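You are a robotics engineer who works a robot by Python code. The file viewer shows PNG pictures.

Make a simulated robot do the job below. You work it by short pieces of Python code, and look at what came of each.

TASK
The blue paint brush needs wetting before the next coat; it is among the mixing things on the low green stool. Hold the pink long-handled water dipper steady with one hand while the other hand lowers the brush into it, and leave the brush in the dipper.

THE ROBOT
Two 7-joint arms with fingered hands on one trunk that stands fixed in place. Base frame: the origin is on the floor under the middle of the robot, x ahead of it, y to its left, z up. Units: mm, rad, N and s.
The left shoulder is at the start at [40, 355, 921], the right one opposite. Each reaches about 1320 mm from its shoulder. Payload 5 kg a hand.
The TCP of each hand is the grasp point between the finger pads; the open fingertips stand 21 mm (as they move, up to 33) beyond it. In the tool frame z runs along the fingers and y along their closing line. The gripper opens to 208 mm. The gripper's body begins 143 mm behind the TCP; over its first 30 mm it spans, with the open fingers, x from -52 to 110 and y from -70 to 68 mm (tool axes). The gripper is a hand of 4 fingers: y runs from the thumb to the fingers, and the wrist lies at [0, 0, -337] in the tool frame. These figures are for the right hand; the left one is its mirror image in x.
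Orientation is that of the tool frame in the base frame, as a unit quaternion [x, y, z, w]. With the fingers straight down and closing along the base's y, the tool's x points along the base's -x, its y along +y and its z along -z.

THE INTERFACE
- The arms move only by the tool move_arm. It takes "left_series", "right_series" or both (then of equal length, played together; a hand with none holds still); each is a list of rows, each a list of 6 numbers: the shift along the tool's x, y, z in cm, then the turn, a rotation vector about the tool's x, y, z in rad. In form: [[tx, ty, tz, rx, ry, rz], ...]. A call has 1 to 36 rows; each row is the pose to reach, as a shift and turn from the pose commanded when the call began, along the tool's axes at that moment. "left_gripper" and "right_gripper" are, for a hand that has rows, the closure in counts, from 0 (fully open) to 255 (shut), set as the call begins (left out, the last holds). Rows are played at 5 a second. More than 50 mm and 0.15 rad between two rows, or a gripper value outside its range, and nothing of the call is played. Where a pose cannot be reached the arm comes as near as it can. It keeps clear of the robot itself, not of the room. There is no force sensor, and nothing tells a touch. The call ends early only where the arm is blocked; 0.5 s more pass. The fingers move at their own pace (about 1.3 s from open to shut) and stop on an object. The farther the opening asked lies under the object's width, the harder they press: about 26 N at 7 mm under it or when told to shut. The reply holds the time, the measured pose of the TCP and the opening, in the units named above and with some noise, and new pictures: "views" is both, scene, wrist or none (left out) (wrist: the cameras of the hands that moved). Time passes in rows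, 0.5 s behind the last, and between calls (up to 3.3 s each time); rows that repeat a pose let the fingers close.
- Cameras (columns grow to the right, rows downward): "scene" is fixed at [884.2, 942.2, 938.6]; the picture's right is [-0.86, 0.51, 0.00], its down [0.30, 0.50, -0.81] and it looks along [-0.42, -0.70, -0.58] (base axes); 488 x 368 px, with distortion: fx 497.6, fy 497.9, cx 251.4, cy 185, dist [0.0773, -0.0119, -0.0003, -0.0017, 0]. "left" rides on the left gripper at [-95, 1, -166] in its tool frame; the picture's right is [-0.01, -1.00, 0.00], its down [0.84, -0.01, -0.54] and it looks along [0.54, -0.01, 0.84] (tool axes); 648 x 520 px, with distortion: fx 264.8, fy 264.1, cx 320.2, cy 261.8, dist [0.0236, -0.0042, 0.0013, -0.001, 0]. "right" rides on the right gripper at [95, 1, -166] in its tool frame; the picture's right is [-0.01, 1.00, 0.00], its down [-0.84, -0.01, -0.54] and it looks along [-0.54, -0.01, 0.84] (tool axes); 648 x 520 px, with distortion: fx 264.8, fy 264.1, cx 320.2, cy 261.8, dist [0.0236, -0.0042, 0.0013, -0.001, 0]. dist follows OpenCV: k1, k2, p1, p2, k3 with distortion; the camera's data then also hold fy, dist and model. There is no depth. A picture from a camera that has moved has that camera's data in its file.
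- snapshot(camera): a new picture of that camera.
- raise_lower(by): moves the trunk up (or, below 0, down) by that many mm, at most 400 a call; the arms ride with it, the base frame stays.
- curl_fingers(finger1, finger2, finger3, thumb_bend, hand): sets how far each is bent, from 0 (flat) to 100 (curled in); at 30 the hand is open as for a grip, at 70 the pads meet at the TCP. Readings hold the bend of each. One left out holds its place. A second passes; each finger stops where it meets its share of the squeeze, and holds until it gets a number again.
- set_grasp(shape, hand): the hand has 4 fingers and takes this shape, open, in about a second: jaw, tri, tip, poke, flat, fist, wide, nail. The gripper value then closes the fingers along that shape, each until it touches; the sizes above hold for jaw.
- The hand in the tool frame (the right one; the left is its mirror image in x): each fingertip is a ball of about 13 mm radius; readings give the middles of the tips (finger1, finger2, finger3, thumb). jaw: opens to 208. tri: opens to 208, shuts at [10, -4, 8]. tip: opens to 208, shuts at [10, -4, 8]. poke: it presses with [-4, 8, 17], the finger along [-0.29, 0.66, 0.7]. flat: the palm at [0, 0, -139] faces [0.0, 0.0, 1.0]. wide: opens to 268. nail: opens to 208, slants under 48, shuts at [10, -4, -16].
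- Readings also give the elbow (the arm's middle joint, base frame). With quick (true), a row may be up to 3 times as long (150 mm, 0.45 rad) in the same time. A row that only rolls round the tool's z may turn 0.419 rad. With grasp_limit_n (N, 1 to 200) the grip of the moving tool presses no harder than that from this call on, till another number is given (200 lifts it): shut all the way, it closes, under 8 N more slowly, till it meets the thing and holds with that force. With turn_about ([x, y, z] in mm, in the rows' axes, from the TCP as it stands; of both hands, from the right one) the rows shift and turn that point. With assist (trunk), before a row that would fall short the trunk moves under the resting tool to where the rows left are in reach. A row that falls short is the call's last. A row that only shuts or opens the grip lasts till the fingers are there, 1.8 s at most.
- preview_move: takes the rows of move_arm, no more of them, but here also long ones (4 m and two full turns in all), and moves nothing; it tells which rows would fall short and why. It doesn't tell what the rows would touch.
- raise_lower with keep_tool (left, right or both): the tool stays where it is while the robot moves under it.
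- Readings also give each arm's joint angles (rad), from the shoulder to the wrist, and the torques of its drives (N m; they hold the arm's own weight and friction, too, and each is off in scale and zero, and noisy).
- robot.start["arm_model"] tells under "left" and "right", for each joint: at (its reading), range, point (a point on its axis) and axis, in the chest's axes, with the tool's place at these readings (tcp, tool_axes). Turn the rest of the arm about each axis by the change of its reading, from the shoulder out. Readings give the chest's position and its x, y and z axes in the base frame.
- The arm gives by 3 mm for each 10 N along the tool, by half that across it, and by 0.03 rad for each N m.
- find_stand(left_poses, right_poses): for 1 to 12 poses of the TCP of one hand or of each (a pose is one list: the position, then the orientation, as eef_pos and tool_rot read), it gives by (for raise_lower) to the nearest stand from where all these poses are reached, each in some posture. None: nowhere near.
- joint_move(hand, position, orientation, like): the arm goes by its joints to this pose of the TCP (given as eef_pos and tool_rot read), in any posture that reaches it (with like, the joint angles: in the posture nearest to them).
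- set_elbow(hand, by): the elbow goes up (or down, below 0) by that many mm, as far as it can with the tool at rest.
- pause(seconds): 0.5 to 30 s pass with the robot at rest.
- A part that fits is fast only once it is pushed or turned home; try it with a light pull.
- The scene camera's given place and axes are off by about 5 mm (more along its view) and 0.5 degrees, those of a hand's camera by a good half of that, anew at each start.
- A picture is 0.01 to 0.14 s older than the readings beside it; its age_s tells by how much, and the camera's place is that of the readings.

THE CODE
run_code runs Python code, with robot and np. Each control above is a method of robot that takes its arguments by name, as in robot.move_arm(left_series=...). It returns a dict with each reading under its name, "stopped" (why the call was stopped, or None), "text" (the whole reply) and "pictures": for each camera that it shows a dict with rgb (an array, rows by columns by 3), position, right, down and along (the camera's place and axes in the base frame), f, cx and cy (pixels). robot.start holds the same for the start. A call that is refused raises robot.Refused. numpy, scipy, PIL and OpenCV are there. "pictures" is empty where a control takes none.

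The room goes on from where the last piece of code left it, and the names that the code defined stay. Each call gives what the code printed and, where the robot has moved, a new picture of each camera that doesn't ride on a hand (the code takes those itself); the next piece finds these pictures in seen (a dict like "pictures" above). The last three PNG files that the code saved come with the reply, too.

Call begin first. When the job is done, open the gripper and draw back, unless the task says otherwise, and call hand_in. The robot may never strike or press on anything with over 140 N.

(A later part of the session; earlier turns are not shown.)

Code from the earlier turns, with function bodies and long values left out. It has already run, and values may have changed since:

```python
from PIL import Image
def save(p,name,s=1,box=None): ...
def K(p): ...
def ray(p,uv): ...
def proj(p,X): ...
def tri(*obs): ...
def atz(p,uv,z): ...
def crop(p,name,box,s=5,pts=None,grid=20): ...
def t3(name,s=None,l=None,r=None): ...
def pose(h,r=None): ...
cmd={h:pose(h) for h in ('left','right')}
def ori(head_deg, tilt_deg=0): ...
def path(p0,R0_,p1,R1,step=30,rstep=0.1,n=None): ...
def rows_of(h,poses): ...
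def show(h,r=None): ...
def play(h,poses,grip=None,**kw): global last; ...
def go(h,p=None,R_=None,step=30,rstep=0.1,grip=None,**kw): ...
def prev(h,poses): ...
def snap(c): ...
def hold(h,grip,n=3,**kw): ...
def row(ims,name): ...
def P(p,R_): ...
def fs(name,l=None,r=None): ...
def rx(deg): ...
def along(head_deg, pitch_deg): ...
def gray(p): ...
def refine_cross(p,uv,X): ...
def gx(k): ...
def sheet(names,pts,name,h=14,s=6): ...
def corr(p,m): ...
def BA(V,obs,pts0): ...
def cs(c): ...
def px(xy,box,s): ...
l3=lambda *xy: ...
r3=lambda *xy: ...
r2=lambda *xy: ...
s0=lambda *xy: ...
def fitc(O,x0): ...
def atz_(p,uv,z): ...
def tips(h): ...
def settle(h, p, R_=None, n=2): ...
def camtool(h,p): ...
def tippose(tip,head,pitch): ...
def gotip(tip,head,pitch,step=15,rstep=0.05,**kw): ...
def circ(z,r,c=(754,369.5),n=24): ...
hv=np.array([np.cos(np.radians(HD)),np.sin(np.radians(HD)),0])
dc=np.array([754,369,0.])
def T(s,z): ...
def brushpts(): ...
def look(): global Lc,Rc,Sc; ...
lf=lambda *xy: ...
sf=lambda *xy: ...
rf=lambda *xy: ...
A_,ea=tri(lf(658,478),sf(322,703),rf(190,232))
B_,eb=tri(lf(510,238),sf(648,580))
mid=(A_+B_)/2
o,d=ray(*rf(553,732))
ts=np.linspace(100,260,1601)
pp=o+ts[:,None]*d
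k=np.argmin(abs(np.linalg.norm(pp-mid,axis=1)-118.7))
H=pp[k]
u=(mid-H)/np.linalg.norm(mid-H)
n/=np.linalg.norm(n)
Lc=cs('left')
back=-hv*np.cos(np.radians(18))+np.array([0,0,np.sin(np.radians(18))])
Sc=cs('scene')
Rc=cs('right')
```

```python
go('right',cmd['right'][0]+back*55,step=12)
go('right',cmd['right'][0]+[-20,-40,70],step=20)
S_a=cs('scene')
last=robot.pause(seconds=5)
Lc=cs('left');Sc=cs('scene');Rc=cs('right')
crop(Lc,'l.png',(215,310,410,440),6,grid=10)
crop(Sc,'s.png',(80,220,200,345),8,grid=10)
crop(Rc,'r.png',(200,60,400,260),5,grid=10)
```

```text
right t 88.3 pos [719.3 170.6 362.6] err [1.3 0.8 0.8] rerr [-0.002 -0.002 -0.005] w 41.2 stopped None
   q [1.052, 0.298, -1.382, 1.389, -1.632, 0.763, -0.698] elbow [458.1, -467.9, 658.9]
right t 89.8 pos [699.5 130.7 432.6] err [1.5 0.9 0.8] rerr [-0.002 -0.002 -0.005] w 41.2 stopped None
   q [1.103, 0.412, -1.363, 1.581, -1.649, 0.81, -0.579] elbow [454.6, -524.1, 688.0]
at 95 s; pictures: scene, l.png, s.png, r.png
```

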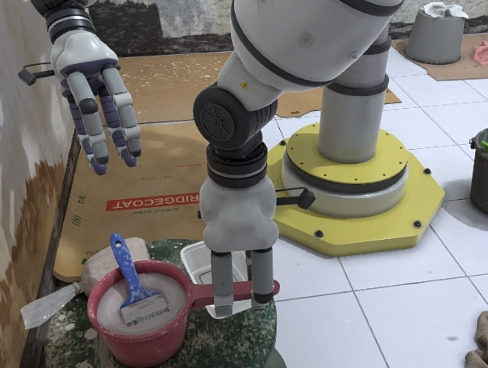

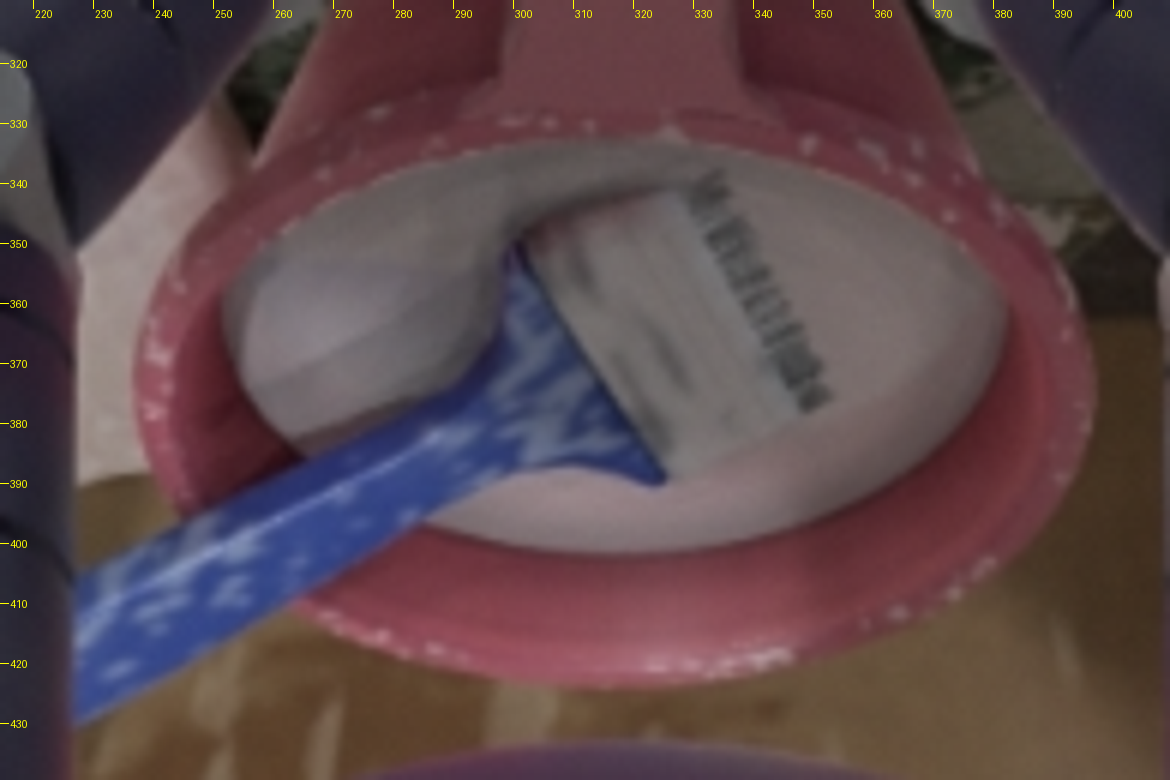

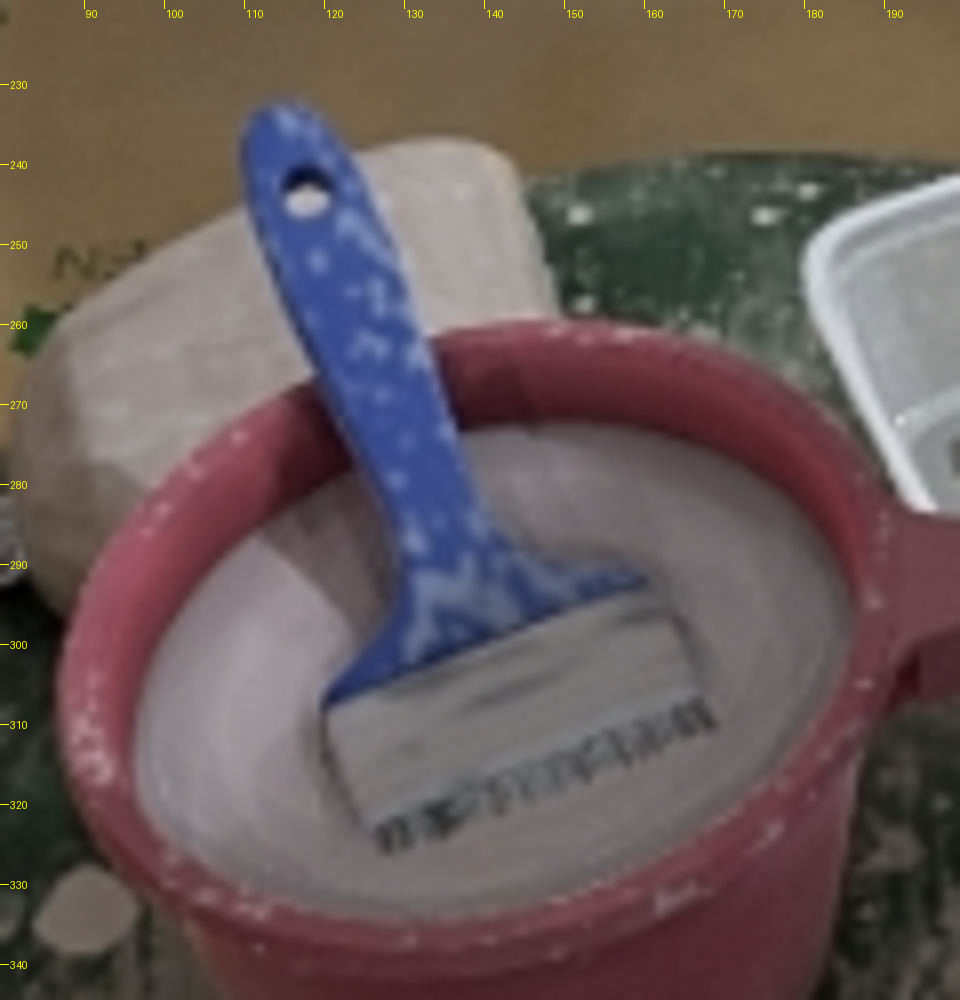

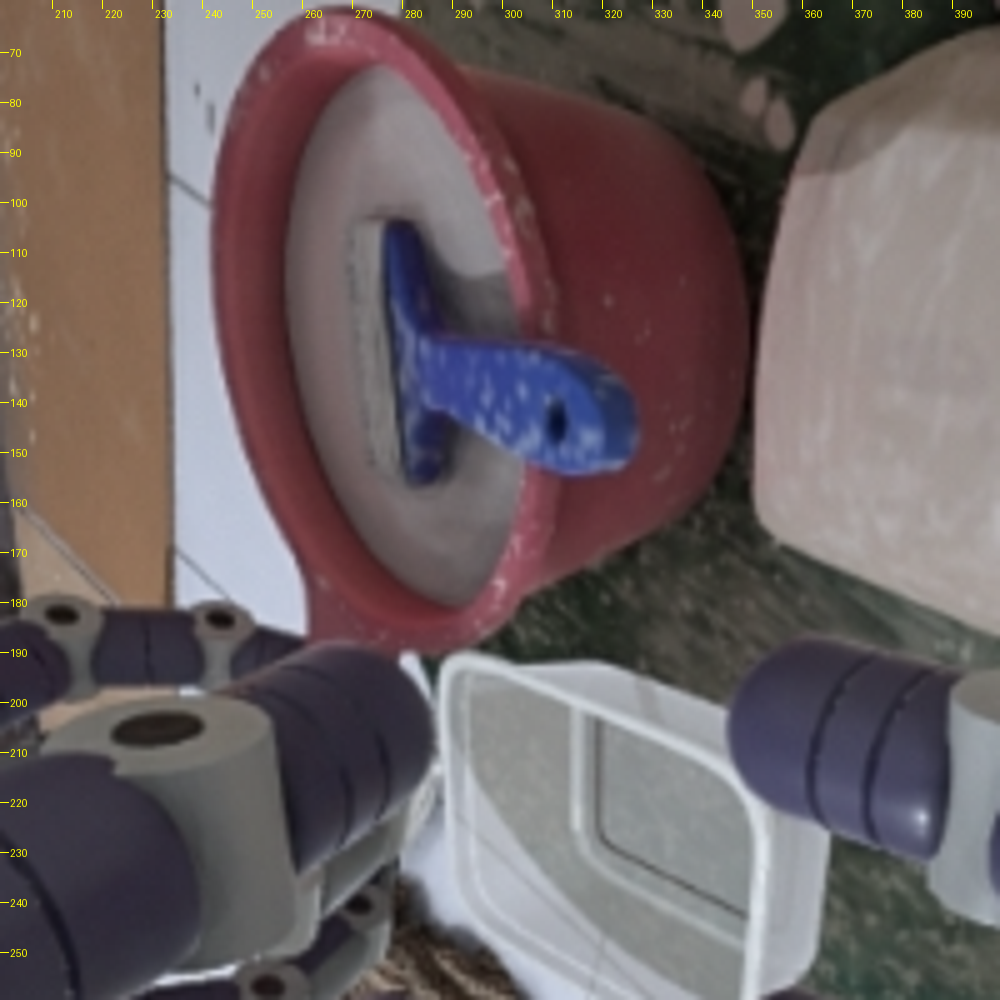

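```python
rf=lambda *xy:(Rc,px(xy,(200,60),5))
A_,ea=tri(lf(665,482),sf(326,705),rf(385,226)); B_,eb=tri(lf(518,240),sf(650,582),rf(405,480))
H,eh=tri(sf(308,192),rf(556,420))
print(A_,ea,B_,eb,H,eh)
mid=(A_+B_)/2; u=(mid-H)/np.linalg.norm(mid-H); print(np.linalg.norm(mid-H),'pitch',np.degrees(np.arcsin(-u[2])))
n=np.cross(np.cross(u,[0,0,1]),u);n/=np.linalg.norm(n)
tp=mid+u*62-n*5.5
for s in (0,30,62,103,135,206):
    q=tp-u*s; print(s,q.round(1),'radius',np.linalg.norm(q[:2]-dc[:2]).round(1))
```

```text
[787.8 364.5 289.5] [0.6 0.5 1.1] [718.4 367.5 288.3] [3.6 0.5 2.4] [749.9 254.1 325. ] [0.2 0.3]
117.62253185508294 pitch 17.87335096097126
0 [754.7 423.3 264.6] radius 54.3
30 [753.9 394.8 273.8] radius 25.8
62 [753.1 364.3 283.7] radius 4.8
103 [751.9 325.3 296.2] radius 43.7
135 [751.1 294.9 306.1] radius 74.2
206 [749.1 227.3 327.9] radius 141.8
at 95 s; pictures: none, as the robot has not moved
```

```python
HD=88.3
hv=np.array([np.cos(np.radians(HD)),np.sin(np.radians(HD)),0])
Rg2=along(HD,40)
pc=np.array([750.2,263,334.])
tg=pc-Rg2.apply([29,0,8.5])
go('right',tg+back*70,Rg2,step=20,grip=180)
go('right',tg,Rg2,step=10)
hold('right',None,2)
print(tips('right').round(1))
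Lc=cs('left');Sc=cs('scene');Rc=cs('right')
mk=np.vstack([tips('right'),[tp-u*s for s in (62,135,180,206)]])
crop(Rc,'r.png',(230,100,430,280),5,pts=mk)
crop(Sc,'s.png',(60,180,220,368),5,pts=mk)
```

```text
right t 96.2 pos [720.9 191.3 361. ] err [ 2.2  0.5 -0.1] rerr [0.004 0.005 0.001] w 60.8 stopped None
   q [1.023, 0.264, -1.351, 1.34, -1.58, 0.752, -0.784] elbow [450.0, -451.1, 647.2]
right t 98.3 pos [723.  257.9 339.1] err [ 2.   0.5 -0.4] rerr [ 0.001  0.001 -0.001] w 61.3 stopped None
   q [1.031, 0.136, -1.379, 1.21, -1.597, 0.717, -0.784] elbow [459.9, -388.1, 636.3]
right t 98.7 pos [722.9 257.8 338.6] err [ 1.9  0.4 -0.9] rerr [ 0.001  0.001 -0.001] w 60.8 stopped None
   q [1.03, 0.136, -1.379, 1.211, -1.599, 0.716, -0.782] elbow [459.9, -388.1, 636.3]
[[750.8 235.4 300.4]
 [692.7 237.8 300.9]
 [695.4 291.3 367.1]
 [752.9 290.5 366.9]]
at 99 s; pictures: scene, r.png, s.png
```

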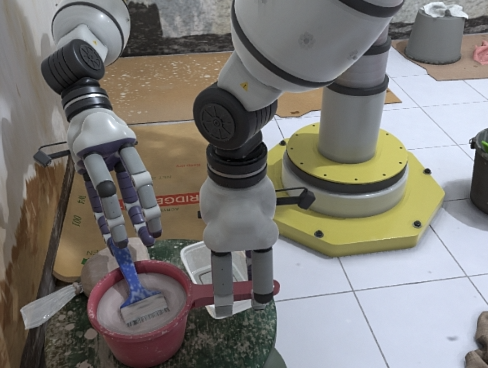

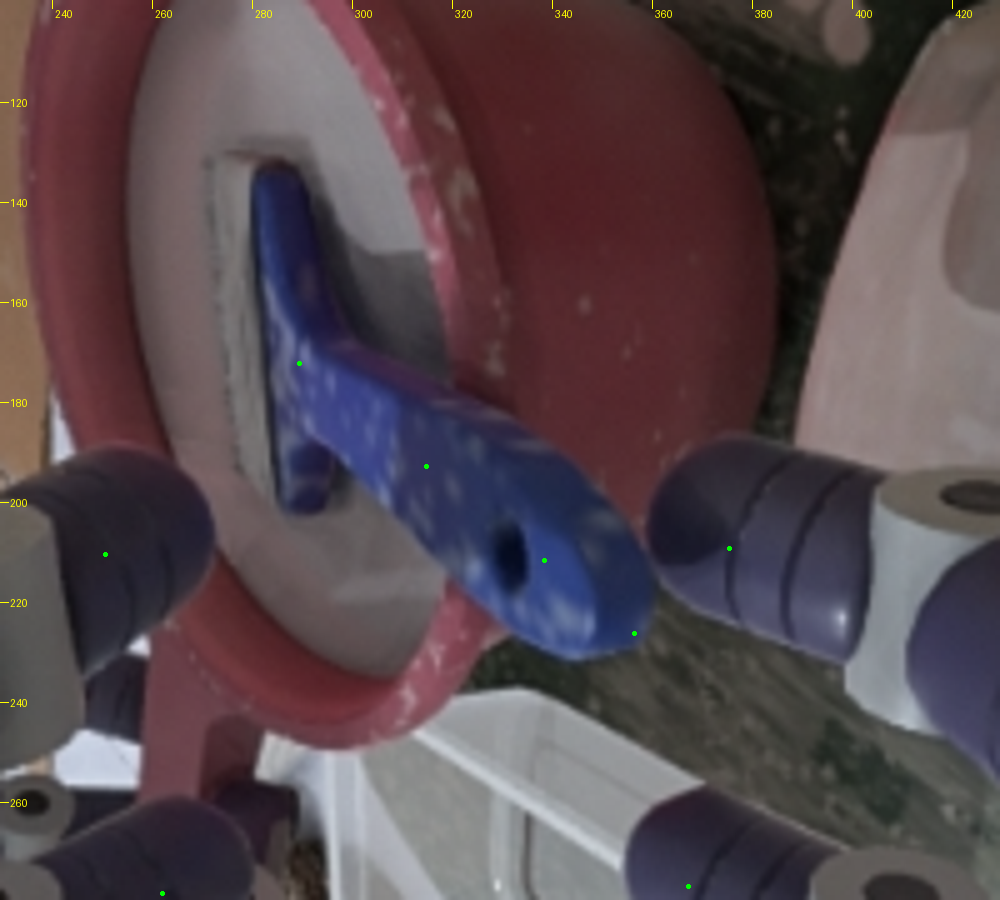

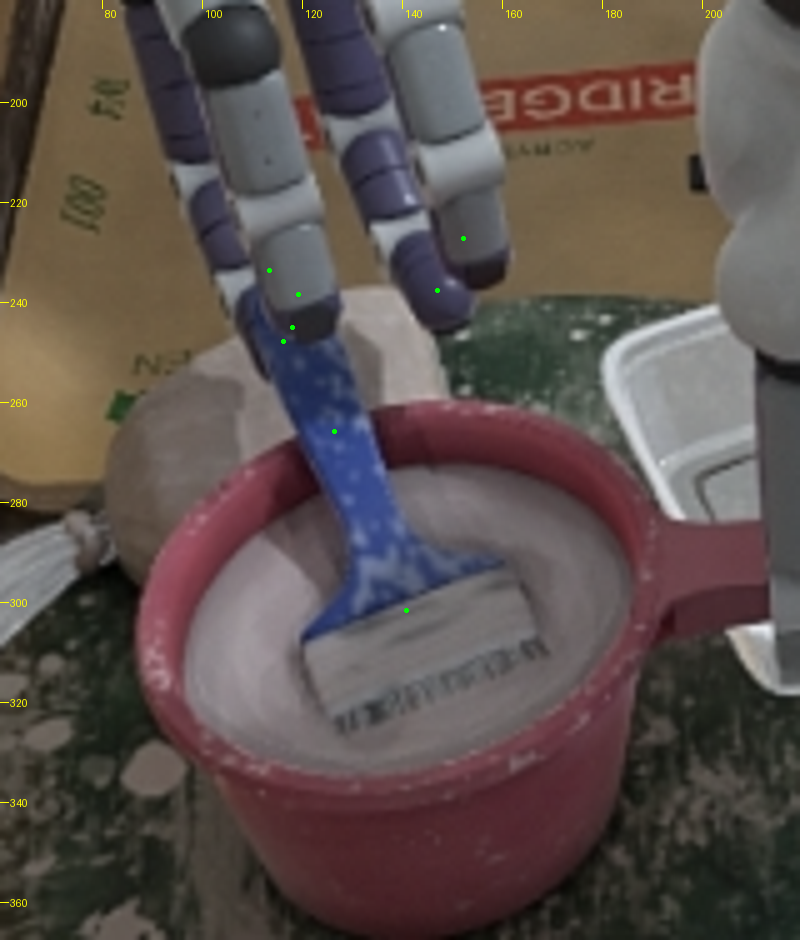

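```python
go('right',cmd['right'][0]+hv*12+[-2,0,-3],step=5)
for gp in (192,204,216,226,234,241):
    go('right',cmd['right'][0]-hv*2+[0,0,0.6],step=1,grip=gp)
hold('right',255,5,grasp_limit_n=12)
print(last['right_fingertips'],tips('right').round(1)); show('left')
Lc=cs('left');Sc=cs('scene');Rc=cs('right')
crop(Rc,'r.png',(230,100,430,280),5,grid=10)
crop(Sc,'s.png',(60,180,220,368),5,grid=10)
crop(Lc,'l.png',(215,310,410,440),5,grid=10)
```

```text
right t 99.8 pos [719.2 269.8 335.7] err [-0.2  0.5 -0.8] rerr [ 0.001  0.001 -0.001] w 60.8 stopped None
   q [1.03, 0.117, -1.384, 1.196, -1.604, 0.71, -0.777] elbow [461.5, -377.2, 636.9]
right t 100.9 pos [721.6 266.3 337.3] err [ 2.3 -1.   0.2] rerr [ 0.001  0.001 -0.001] w 51.0 stopped None
   q [1.03, 0.122, -1.382, 1.199, -1.604, 0.712, -0.778] elbow [460.2, -380.9, 636.8]
right t 101.9 pos [720.7 264.6 337.1] err [ 1.4 -0.7 -0.6] rerr [ 0.001  0.001 -0.001] w 40.4 stopped None
   q [1.03, 0.124, -1.382, 1.201, -1.604, 0.71, -0.777] elbow [460.0, -381.2, 632.0]
right t 103.1 pos [719.5 264.2 337.6] err [ 0.3  0.9 -0.7] rerr [ 0.001  0.001 -0.001] w 31.8 stopped None
   q [1.03, 0.129, -1.384, 1.21, -1.607, 0.71, -0.771] elbow [458.5, -381.4, 638.4]
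right t 104.6 pos [718.2 261.2 337.9] err [-0.9 -0.2 -1. ] rerr [ 0.001  0.001 -0.001] w 23.2 stopped None
   q [1.03, 0.133, -1.384, 1.213, -1.606, 0.712, -0.771] elbow [458.4, -386.4, 636.1]
right t 106.3 pos [720.5 258.8 339.5] err [ 1.4 -0.6  0. ] rerr [ 0.001  0.001 -0.001] w 13.6 stopped None
   q [1.03, 0.138, -1.382, 1.218, -1.604, 0.714, -0.773] elbow [455.8, -388.2, 637.2]
right t 107.6 pos [719.2 258.2 340.3] err [0.2 0.8 0.2] rerr [ 0.001  0.001 -0.001] w 12.0 stopped None
   q [1.03, 0.141, -1.382, 1.225, -1.606, 0.714, -0.768] elbow [457.5, -393.1, 635.2]
right t 108.9 pos [719.1 258.3 340.2] err [0.1 0.9 0.1] rerr [ 0.001  0.001 -0.001] w 9.7 stopped None
   q [1.03, 0.141, -1.382, 1.225, -1.606, 0.714, -0.77] elbow [457.5, -393.1, 635.2]
[[28.6, 14.5, 7.1], [-28.6, 9.5, 5.2], [-29.0, -10.9, 4.9], [29.1, -15.7, 7.7]] [[747.6 253.6 324.5]
 [690.4 257.1 329.6]
 [690.4 269.9 345.4]
 [748.7 273.4 347.3]]
left t 108.9 pos [606.9 436.1 301.2] err [ 0.9  0.7 -1.3] rerr [0.    0.002 0.003] w 25.6 stopped None
   q [-1.164, 2.508, 0.41, 1.873, 1.6, -0.588, -0.935] elbow [448.0, 644.5, 1029.6]
at 109 s; pictures: scene, r.png, s.png, l.png
```

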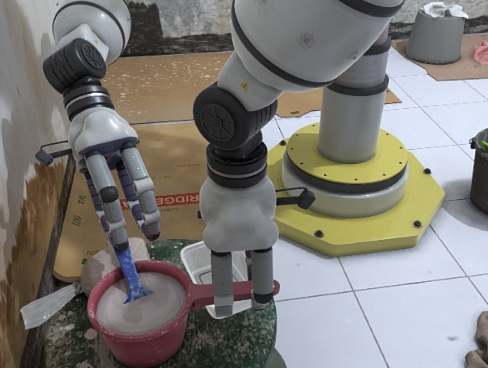

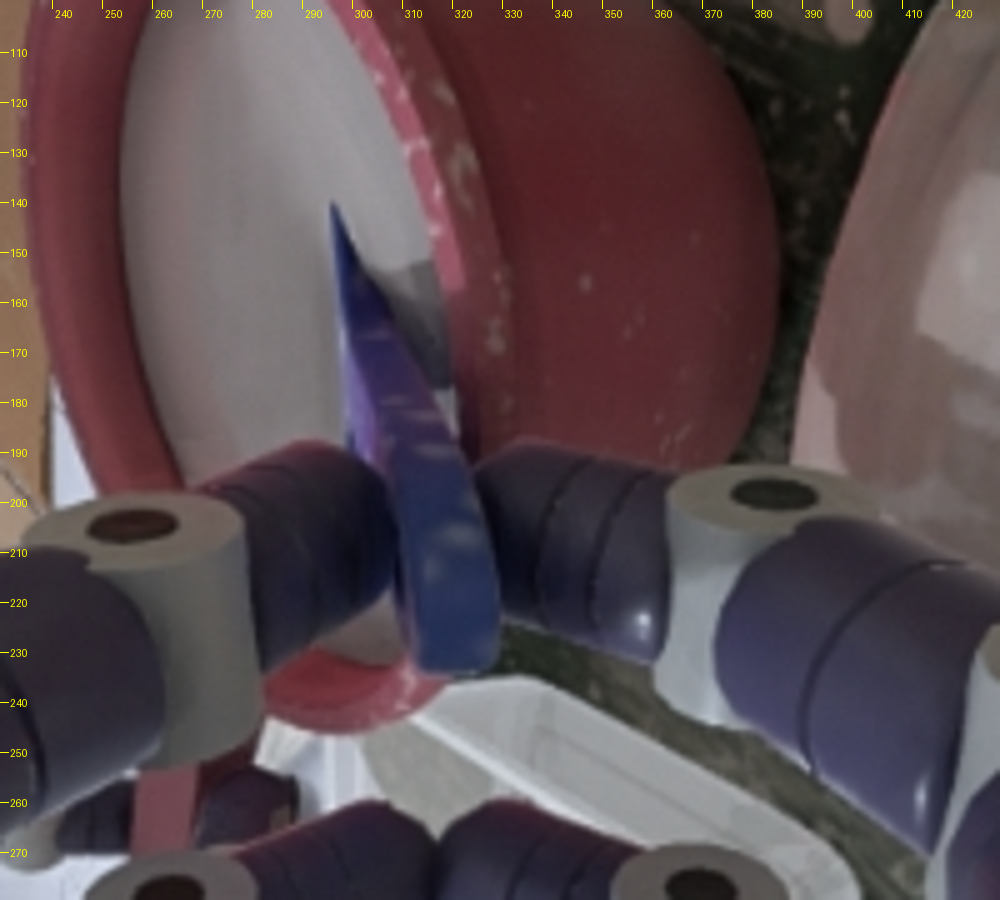

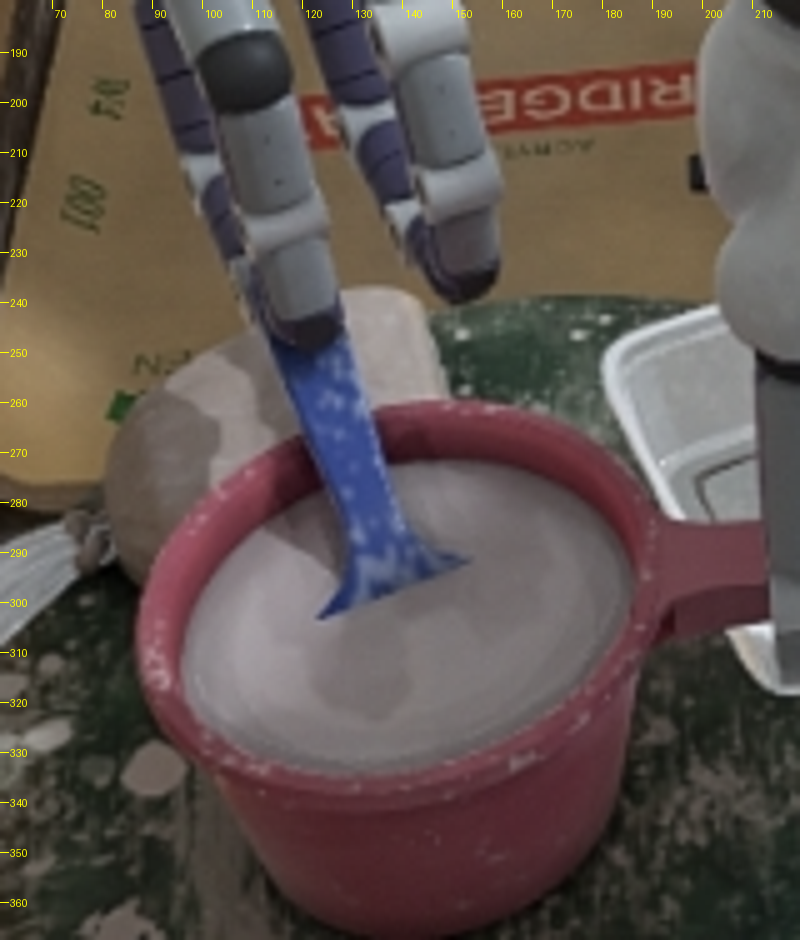

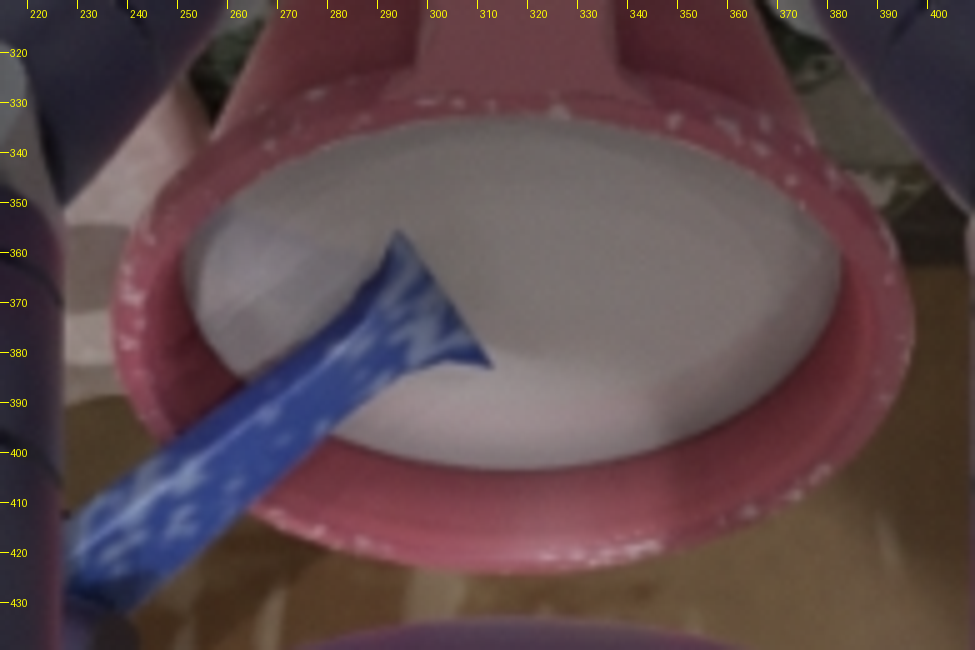

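```python
rf=lambda *xy:(Rc,px(xy,(230,100),5)); sf=lambda *xy:(Sc,px(xy,(60,180),5)); lf=lambda *xy:(Lc,px(xy,(215,310),5))
A_,ea=tri(lf(493,368),sf(318,617),rf(332,203)); B_,eb=tri(lf(398,232),sf(470,561))
print(A_,ea,B_,eb)
pc=(tips('right')[0]+tips('right')[3])/2
w=(A_+B_)/2-np.array([0,0.55,0.83])*5.3
u=(w-pc)/np.linalg.norm(w-pc); print('pinch',pc,'pitch',np.degrees(np.arcsin(-u[2])),'head',np.degrees(np.arctan2(u[1],u[0])))
tp=pc+u*176; print('tip',tp)
p_,R_=pose('right'); tip_tool=R_.inv().apply(tp-p_); print(tip_tool)
dp=40-np.degrees(np.arcsin(-u[2]))
def brushpts():
    p,R_=pose('right'); a=np.array([29,-0.6,7.5]); d=(tip_tool-a)/176
    return p+R_.apply(np.array([a+d*s for s in (-30,0,50,100,176)]))
gotip(T(38,213),HD,40.5+dp,step=2.5,rstep=0.015)
hold('right',None,2)
look(); print(brushpts().round(1)); show('left')
crop(Rc,'r.png',(270,120,400,250),7,grid=10)
```

```text
[779.3 351.9 282.7] [0.5 0.4 0.7] [726.7 353.  281.8] [0.1 0.1]
pinch [748.1169 263.4774 335.8806] pitch 33.94957961892321 head 86.75238279619685
tip [756.3878 409.2401 237.5911]
[ 32.775  -18.9576 182.396 ]
right t 111.4 pos [719.4 268.7 332.6] err [ 1.2 -0.1  0.2] rerr [ 0.002  0.002 -0.002] w 9.6 stopped None
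   q [1.091, 0.087, -1.445, 1.192, -1.684, 0.77, -0.641] elbow [475.2, -363.7, 661.6]
right t 111.8 pos [719.4 268.8 332.7] err [ 1.2 -0.   0.3] rerr [ 0.002  0.002 -0.002] w 9.6 stopped None
   q [1.091, 0.087, -1.445, 1.192, -1.684, 0.77, -0.641] elbow [475.2, -363.7, 661.6]
[[747.2 250.7 347.1]
 [748.6 273.5 327.6]
 [750.8 311.4 295.2]
 [753.  349.4 262.8]
 [756.3 407.1 213.5]]
left t 111.8 pos [606.9 436.1 301.2] err [ 0.9  0.7 -1.3] rerr [0.    0.002 0.001] w 25.6 stopped None
   q [-1.164, 2.508, 0.41, 1.873, 1.599, -0.588, -0.935] elbow [448.0, 644.5, 1029.6]
at 112 s; pictures: scene, l.png, s.png, r.png
```

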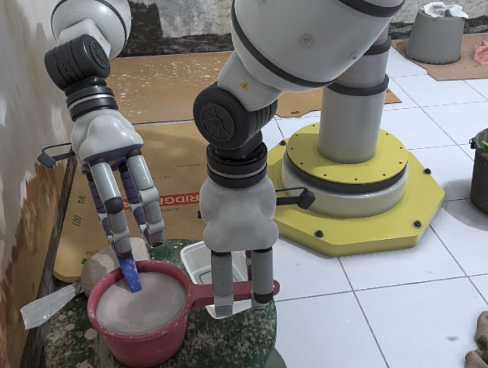

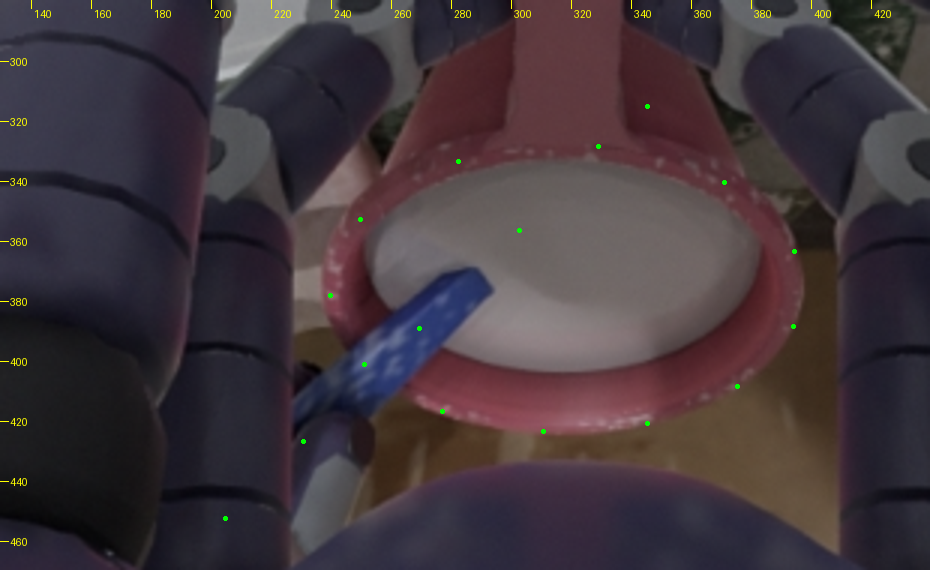

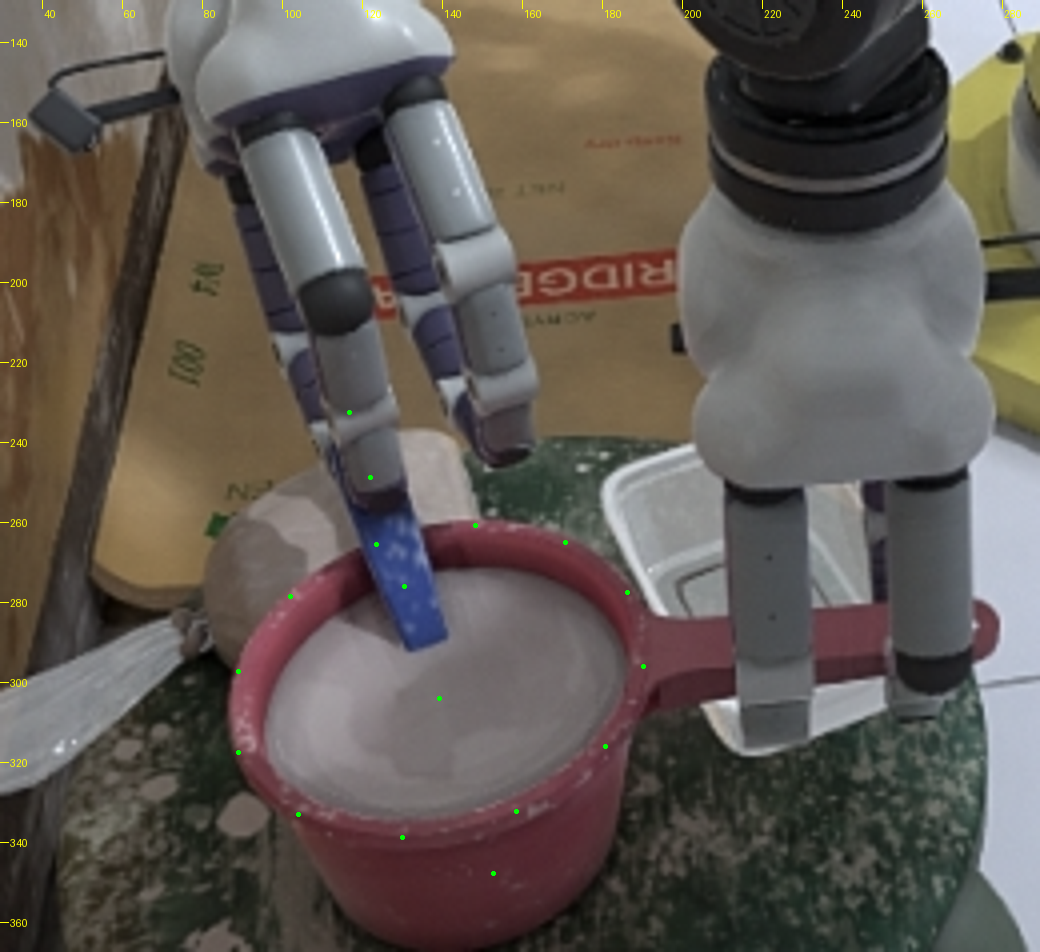

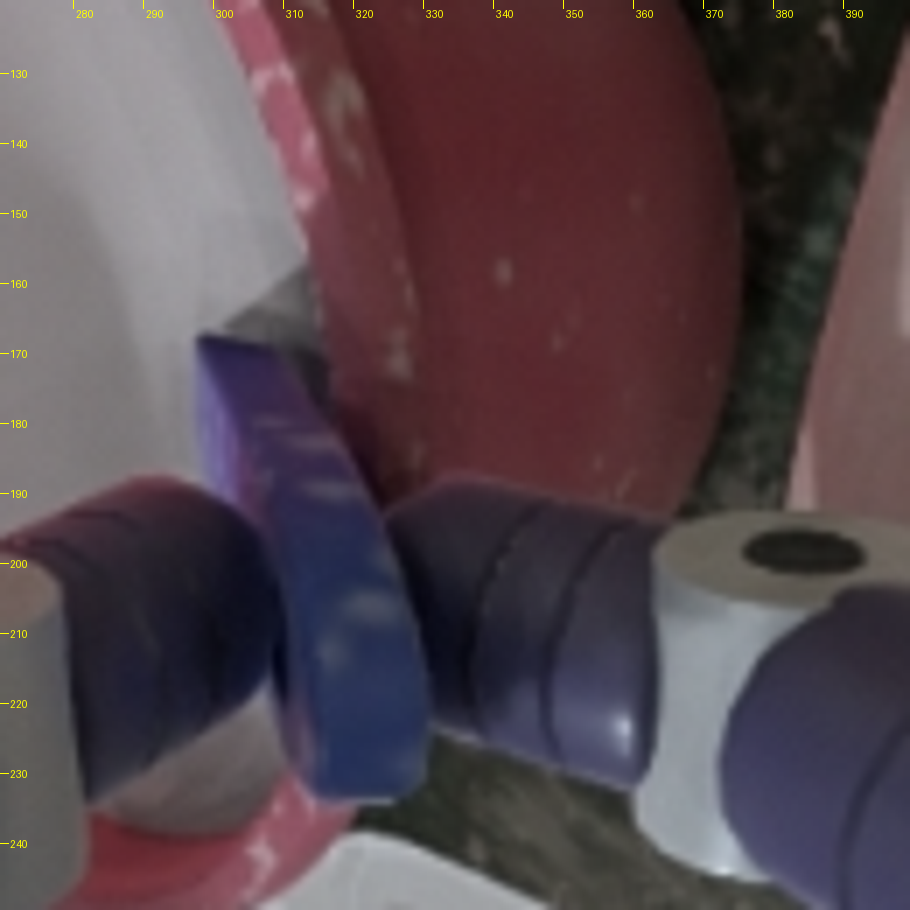

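```python
def bluemask(p,box):
    a=np.asarray(p['rgb']).astype(float)[box[1]:box[3],box[0]:box[2]]
    return (a[...,2]-a[...,0]>18)
ims=[Image.fromarray(Rc['rgb']).crop((285,150,345,245)).resize((360,570),Image.BICUBIC)]
ims2=[Image.fromarray(Lc['rgb']).crop((230,310,410,430)).resize((360,240),Image.BICUBIC)]
hold('right',255,1,grasp_limit_n=6)
for s,z,pt in ((41,212,39.9),(44,211,39.4),(47,210,39.0)):
    gotip(T(s,z)+[-1,0,0],HD,pt+dp,step=1.5,rstep=0.01)
    Rc=cs('right');Lc=cs('left')
    print(brushpts()[-1].round(1),last['right_fingertips'][0],last['right_fingertips'][3],last['left_eef_pos'],last['right_joint torques'])
    ims.append(Image.fromarray(Rc['rgb']).crop((285,150,345,245)).resize((360,570),Image.BICUBIC))
    ims2.append(Image.fromarray(Lc['rgb']).crop((230,310,410,430)).resize((360,240),Image.BICUBIC))
row(ims,'r.png');row(ims2,'l.png')
```

```text
right t 112.5 pos [719.4 268.6 332.5] err [ 1.2 -0.2  0.1] rerr [-0.     0.001 -0.004] w 7.1 stopped None
   q [1.091, 0.087, -1.445, 1.192, -1.686, 0.77, -0.639] elbow [475.2, -363.7, 661.6]
right t 113.6 pos [716.5 271.7 329.6] err [-0.8  1.1 -0.3] rerr [ 0.005  0.004 -0.001] w 7.5 stopped None
   q [1.082, 0.087, -1.44, 1.189, -1.677, 0.761, -0.654] elbow [473.8, -364.8, 654.2]
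[753.1 411.6 212.2] [28.2, 16.0, 7.7] [29.2, -16.1, 7.9] [606.9, 436.1, 301.3] [66.02, -11.19, 21.44, 15.32, 1.44, -2.98, -0.25]
right t 114.4 pos [718.6 272.1 328.9] err [ 1.3 -0.4  1.2] rerr [ 0.002 -0.005 -0.005] w 7.7 stopped None
   q [1.077, 0.087, -1.438, 1.187, -1.681, 0.749, -0.66] elbow [472.8, -361.3, 654.9]
[756.9 412.6 212.7] [28.2, 16.0, 7.7] [29.2, -16.1, 7.9] [606.9, 436.1, 301.3] [64.56, -11.6, 21.11, 15.12, 1.4, -3.06, -0.27]
right t 115.5 pos [717.7 276.7 327.5] err [0.3 2.  1.8] rerr [ 0.004 -0.005 -0.005] w 8.0 stopped None
   q [1.072, 0.084, -1.435, 1.182, -1.676, 0.742, -0.672] elbow [472.0, -361.4, 653.2]
[756.  418.2 212.6] [28.2, 16.0, 7.7] [29.2, -16.1, 7.9] [606.9, 436.1, 301.3] [62.63, -11.14, 18.86, 14.41, 1.33, -2.22, -0.09]
at 115 s; pictures: scene, r.png, l.png
```

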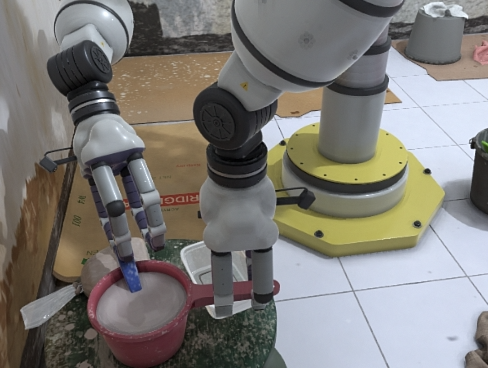

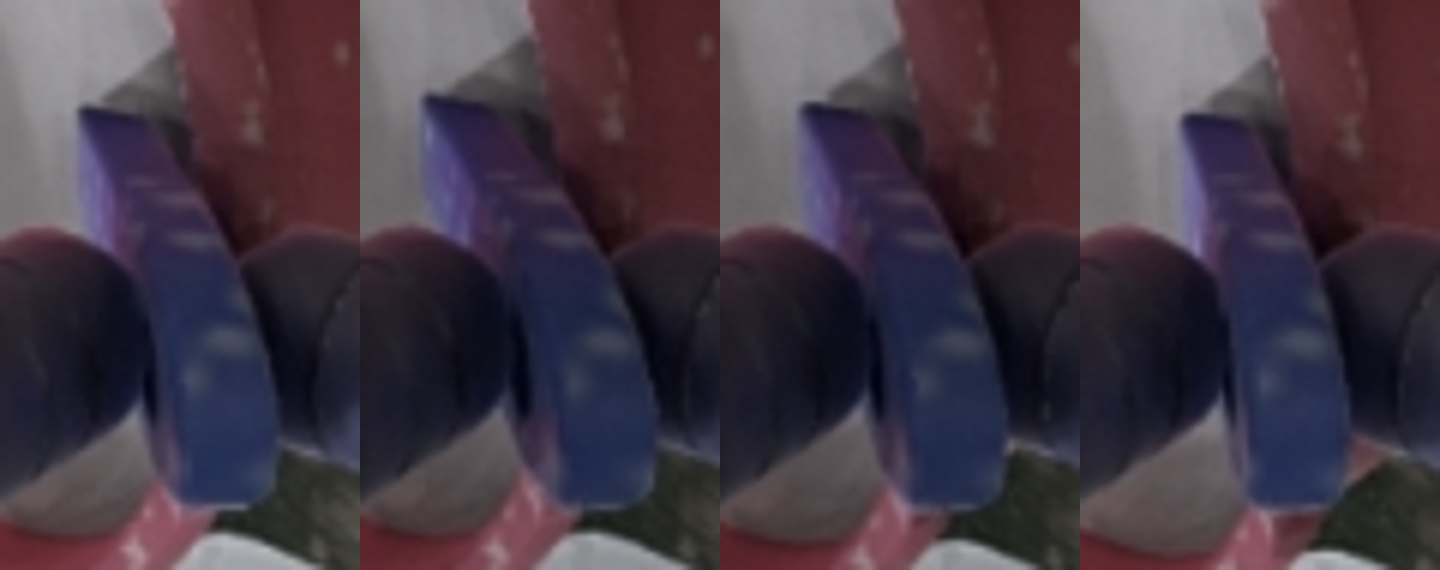

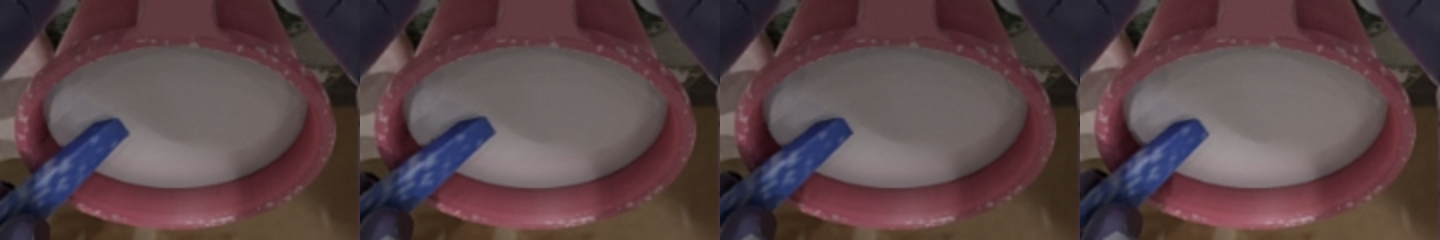

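```python
ims=[];ims2=[]
def strip():
    global Rc,Lc
    Rc=cs('right');Lc=cs('left')
    ims.append(Image.fromarray(Rc['rgb']).crop((270,130,370,250)).resize((400,480),Image.BICUBIC))
    ims2.append(Image.fromarray(Lc['rgb']).crop((220,310,420,440)).resize((400,260),Image.BICUBIC))
nn=np.array([0,np.sin(np.radians(40)),np.cos(np.radians(40))])
go('right',cmd['right'][0]-nn*2.0,step=1); strip()
hold('right',240,3); strip()
hold('right',228,3); strip()
last=robot.pause(seconds=2); strip()
row(ims,'r.png');row(ims2,'l.png')
```

```text
right t 116.1 pos [718.1 276.7 327. ] err [0.7 3.2 2.8] rerr [ 0.004 -0.004 -0.002] w 8.2 stopped None
   q [1.07, 0.084, -1.433, 1.178, -1.672, 0.742, -0.677] elbow [470.7, -361.5, 651.7]
right t 117.0 pos [719.4 274.2 326.4] err [2.  0.7 2.2] rerr [ 0.004 -0.002 -0.002] w 11.9 stopped None
   q [1.07, 0.082, -1.433, 1.175, -1.67, 0.744, -0.681] elbow [468.8, -358.6, 651.4]
right t 118.0 pos [718.9 274.2 324.4] err [1.5 0.7 0.2] rerr [ 0.001  0.003 -0.004] w 22.7 stopped None
   q [1.07, 0.082, -1.433, 1.171, -1.667, 0.747, -0.681] elbow [470.3, -359.0, 653.5]
at 120 s; pictures: scene, r.png, l.png
```

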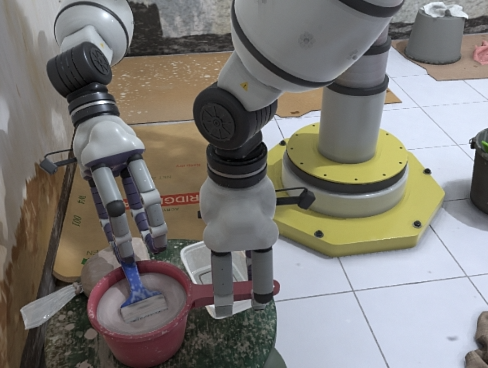

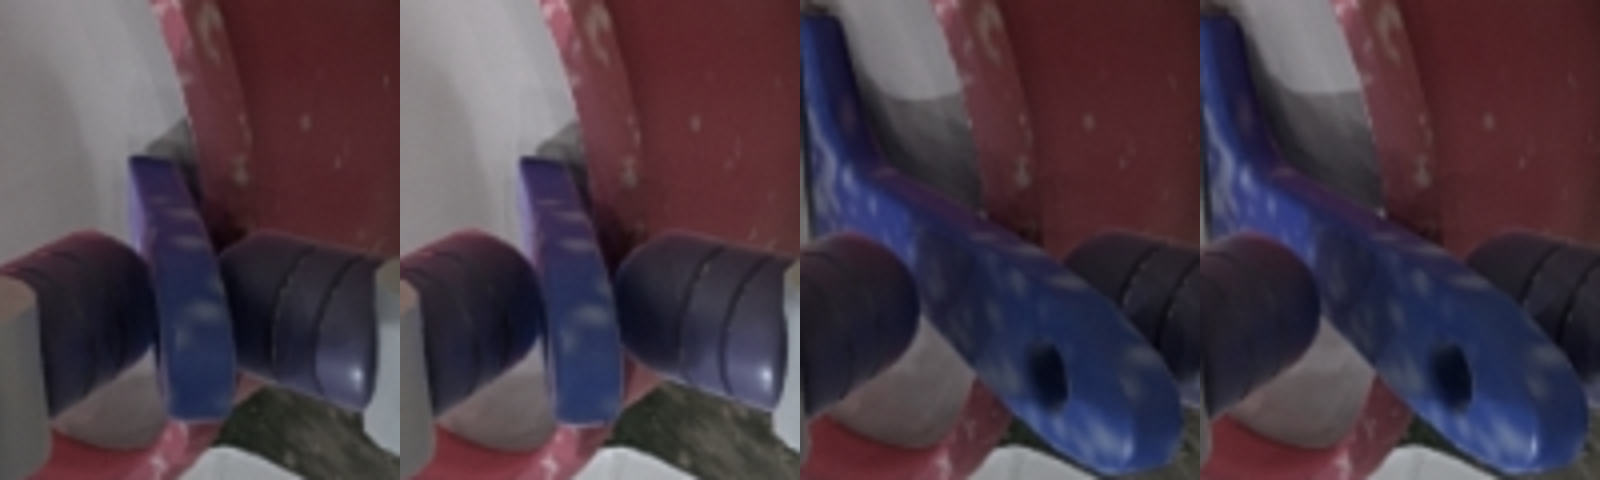

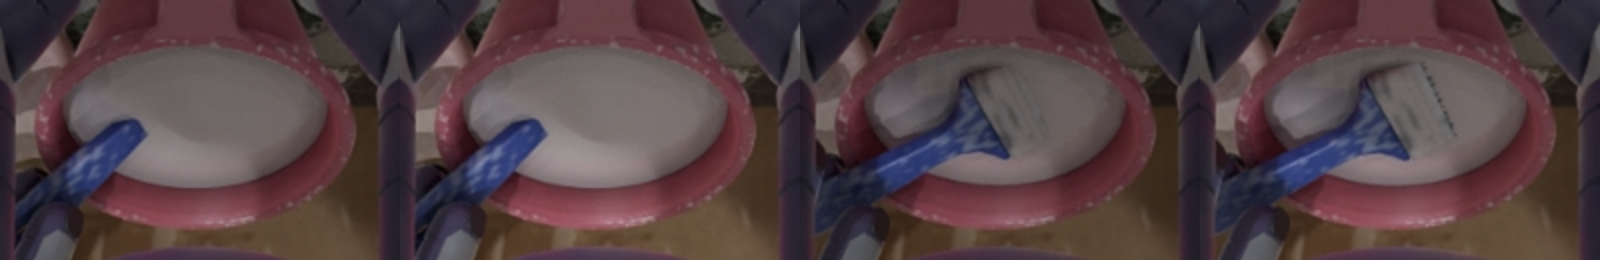

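```python
hold('right',205,3,grasp_limit_n=200)
go('right',cmd['right'][0]-hv*12+[0,0,2],step=4)
go('right',cmd['right'][0]+back*100,step=9)
go('right',cmd['right'][0]+[-50,-50,90],step=20)
last=robot.pause(seconds=2)
Lc=cs('left');Sc=cs('scene');Rc=cs('right')
crop(Lc,'l.png',(215,310,410,440),5,grid=10)
crop(Sc,'s.png',(80,220,200,345),8,grid=10)
save(Rc,'r.png',1.5); show('left')
```

```text
right t 121.0 pos [718.9 274.2 324.4] err [1.5 0.7 0.2] rerr [ 0.001  0.003 -0.004] w 41.5 stopped None
   q [1.07, 0.082, -1.433, 1.171, -1.667, 0.747, -0.681] elbow [470.3, -359.0, 653.5]
right t 122.1 pos [715.1 261.  326.1] err [-2.  -0.5 -0.1] rerr [ 0.001  0.    -0.003] w 41.5 stopped None
   q [1.068, 0.108, -1.435, 1.206, -1.674, 0.745, -0.668] elbow [470.7, -375.6, 652.4]
right t 125.0 pos [713.6 167.4 356.7] err [-0.1  1.  -0.4] rerr [ 0.001  0.    -0.003] w 41.5 stopped None
   q [1.08, 0.297, -1.412, 1.405, -1.653, 0.782, -0.654] elbow [460.8, -469.8, 665.1]
right t 126.6 pos [663.5 116.2 447.8] err [-0.2 -0.2  0.7] rerr [-0.001 -0.004 -0.009] w 41.5 stopped None
   q [1.14, 0.461, -1.395, 1.707, -1.716, 0.838, -0.45] elbow [456.2, -547.9, 701.3]
left t 128.6 pos [606.9 436.1 301.3] err [ 0.9  0.7 -1.2] rerr [0.    0.002 0.001] w 25.6 stopped None
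   q [-1.164, 2.508, 0.41, 1.873, 1.599, -0.588, -0.935] elbow [448.0, 644.5, 1029.6]
at 129 s; pictures: scene, l.png, s.png, r.png
```

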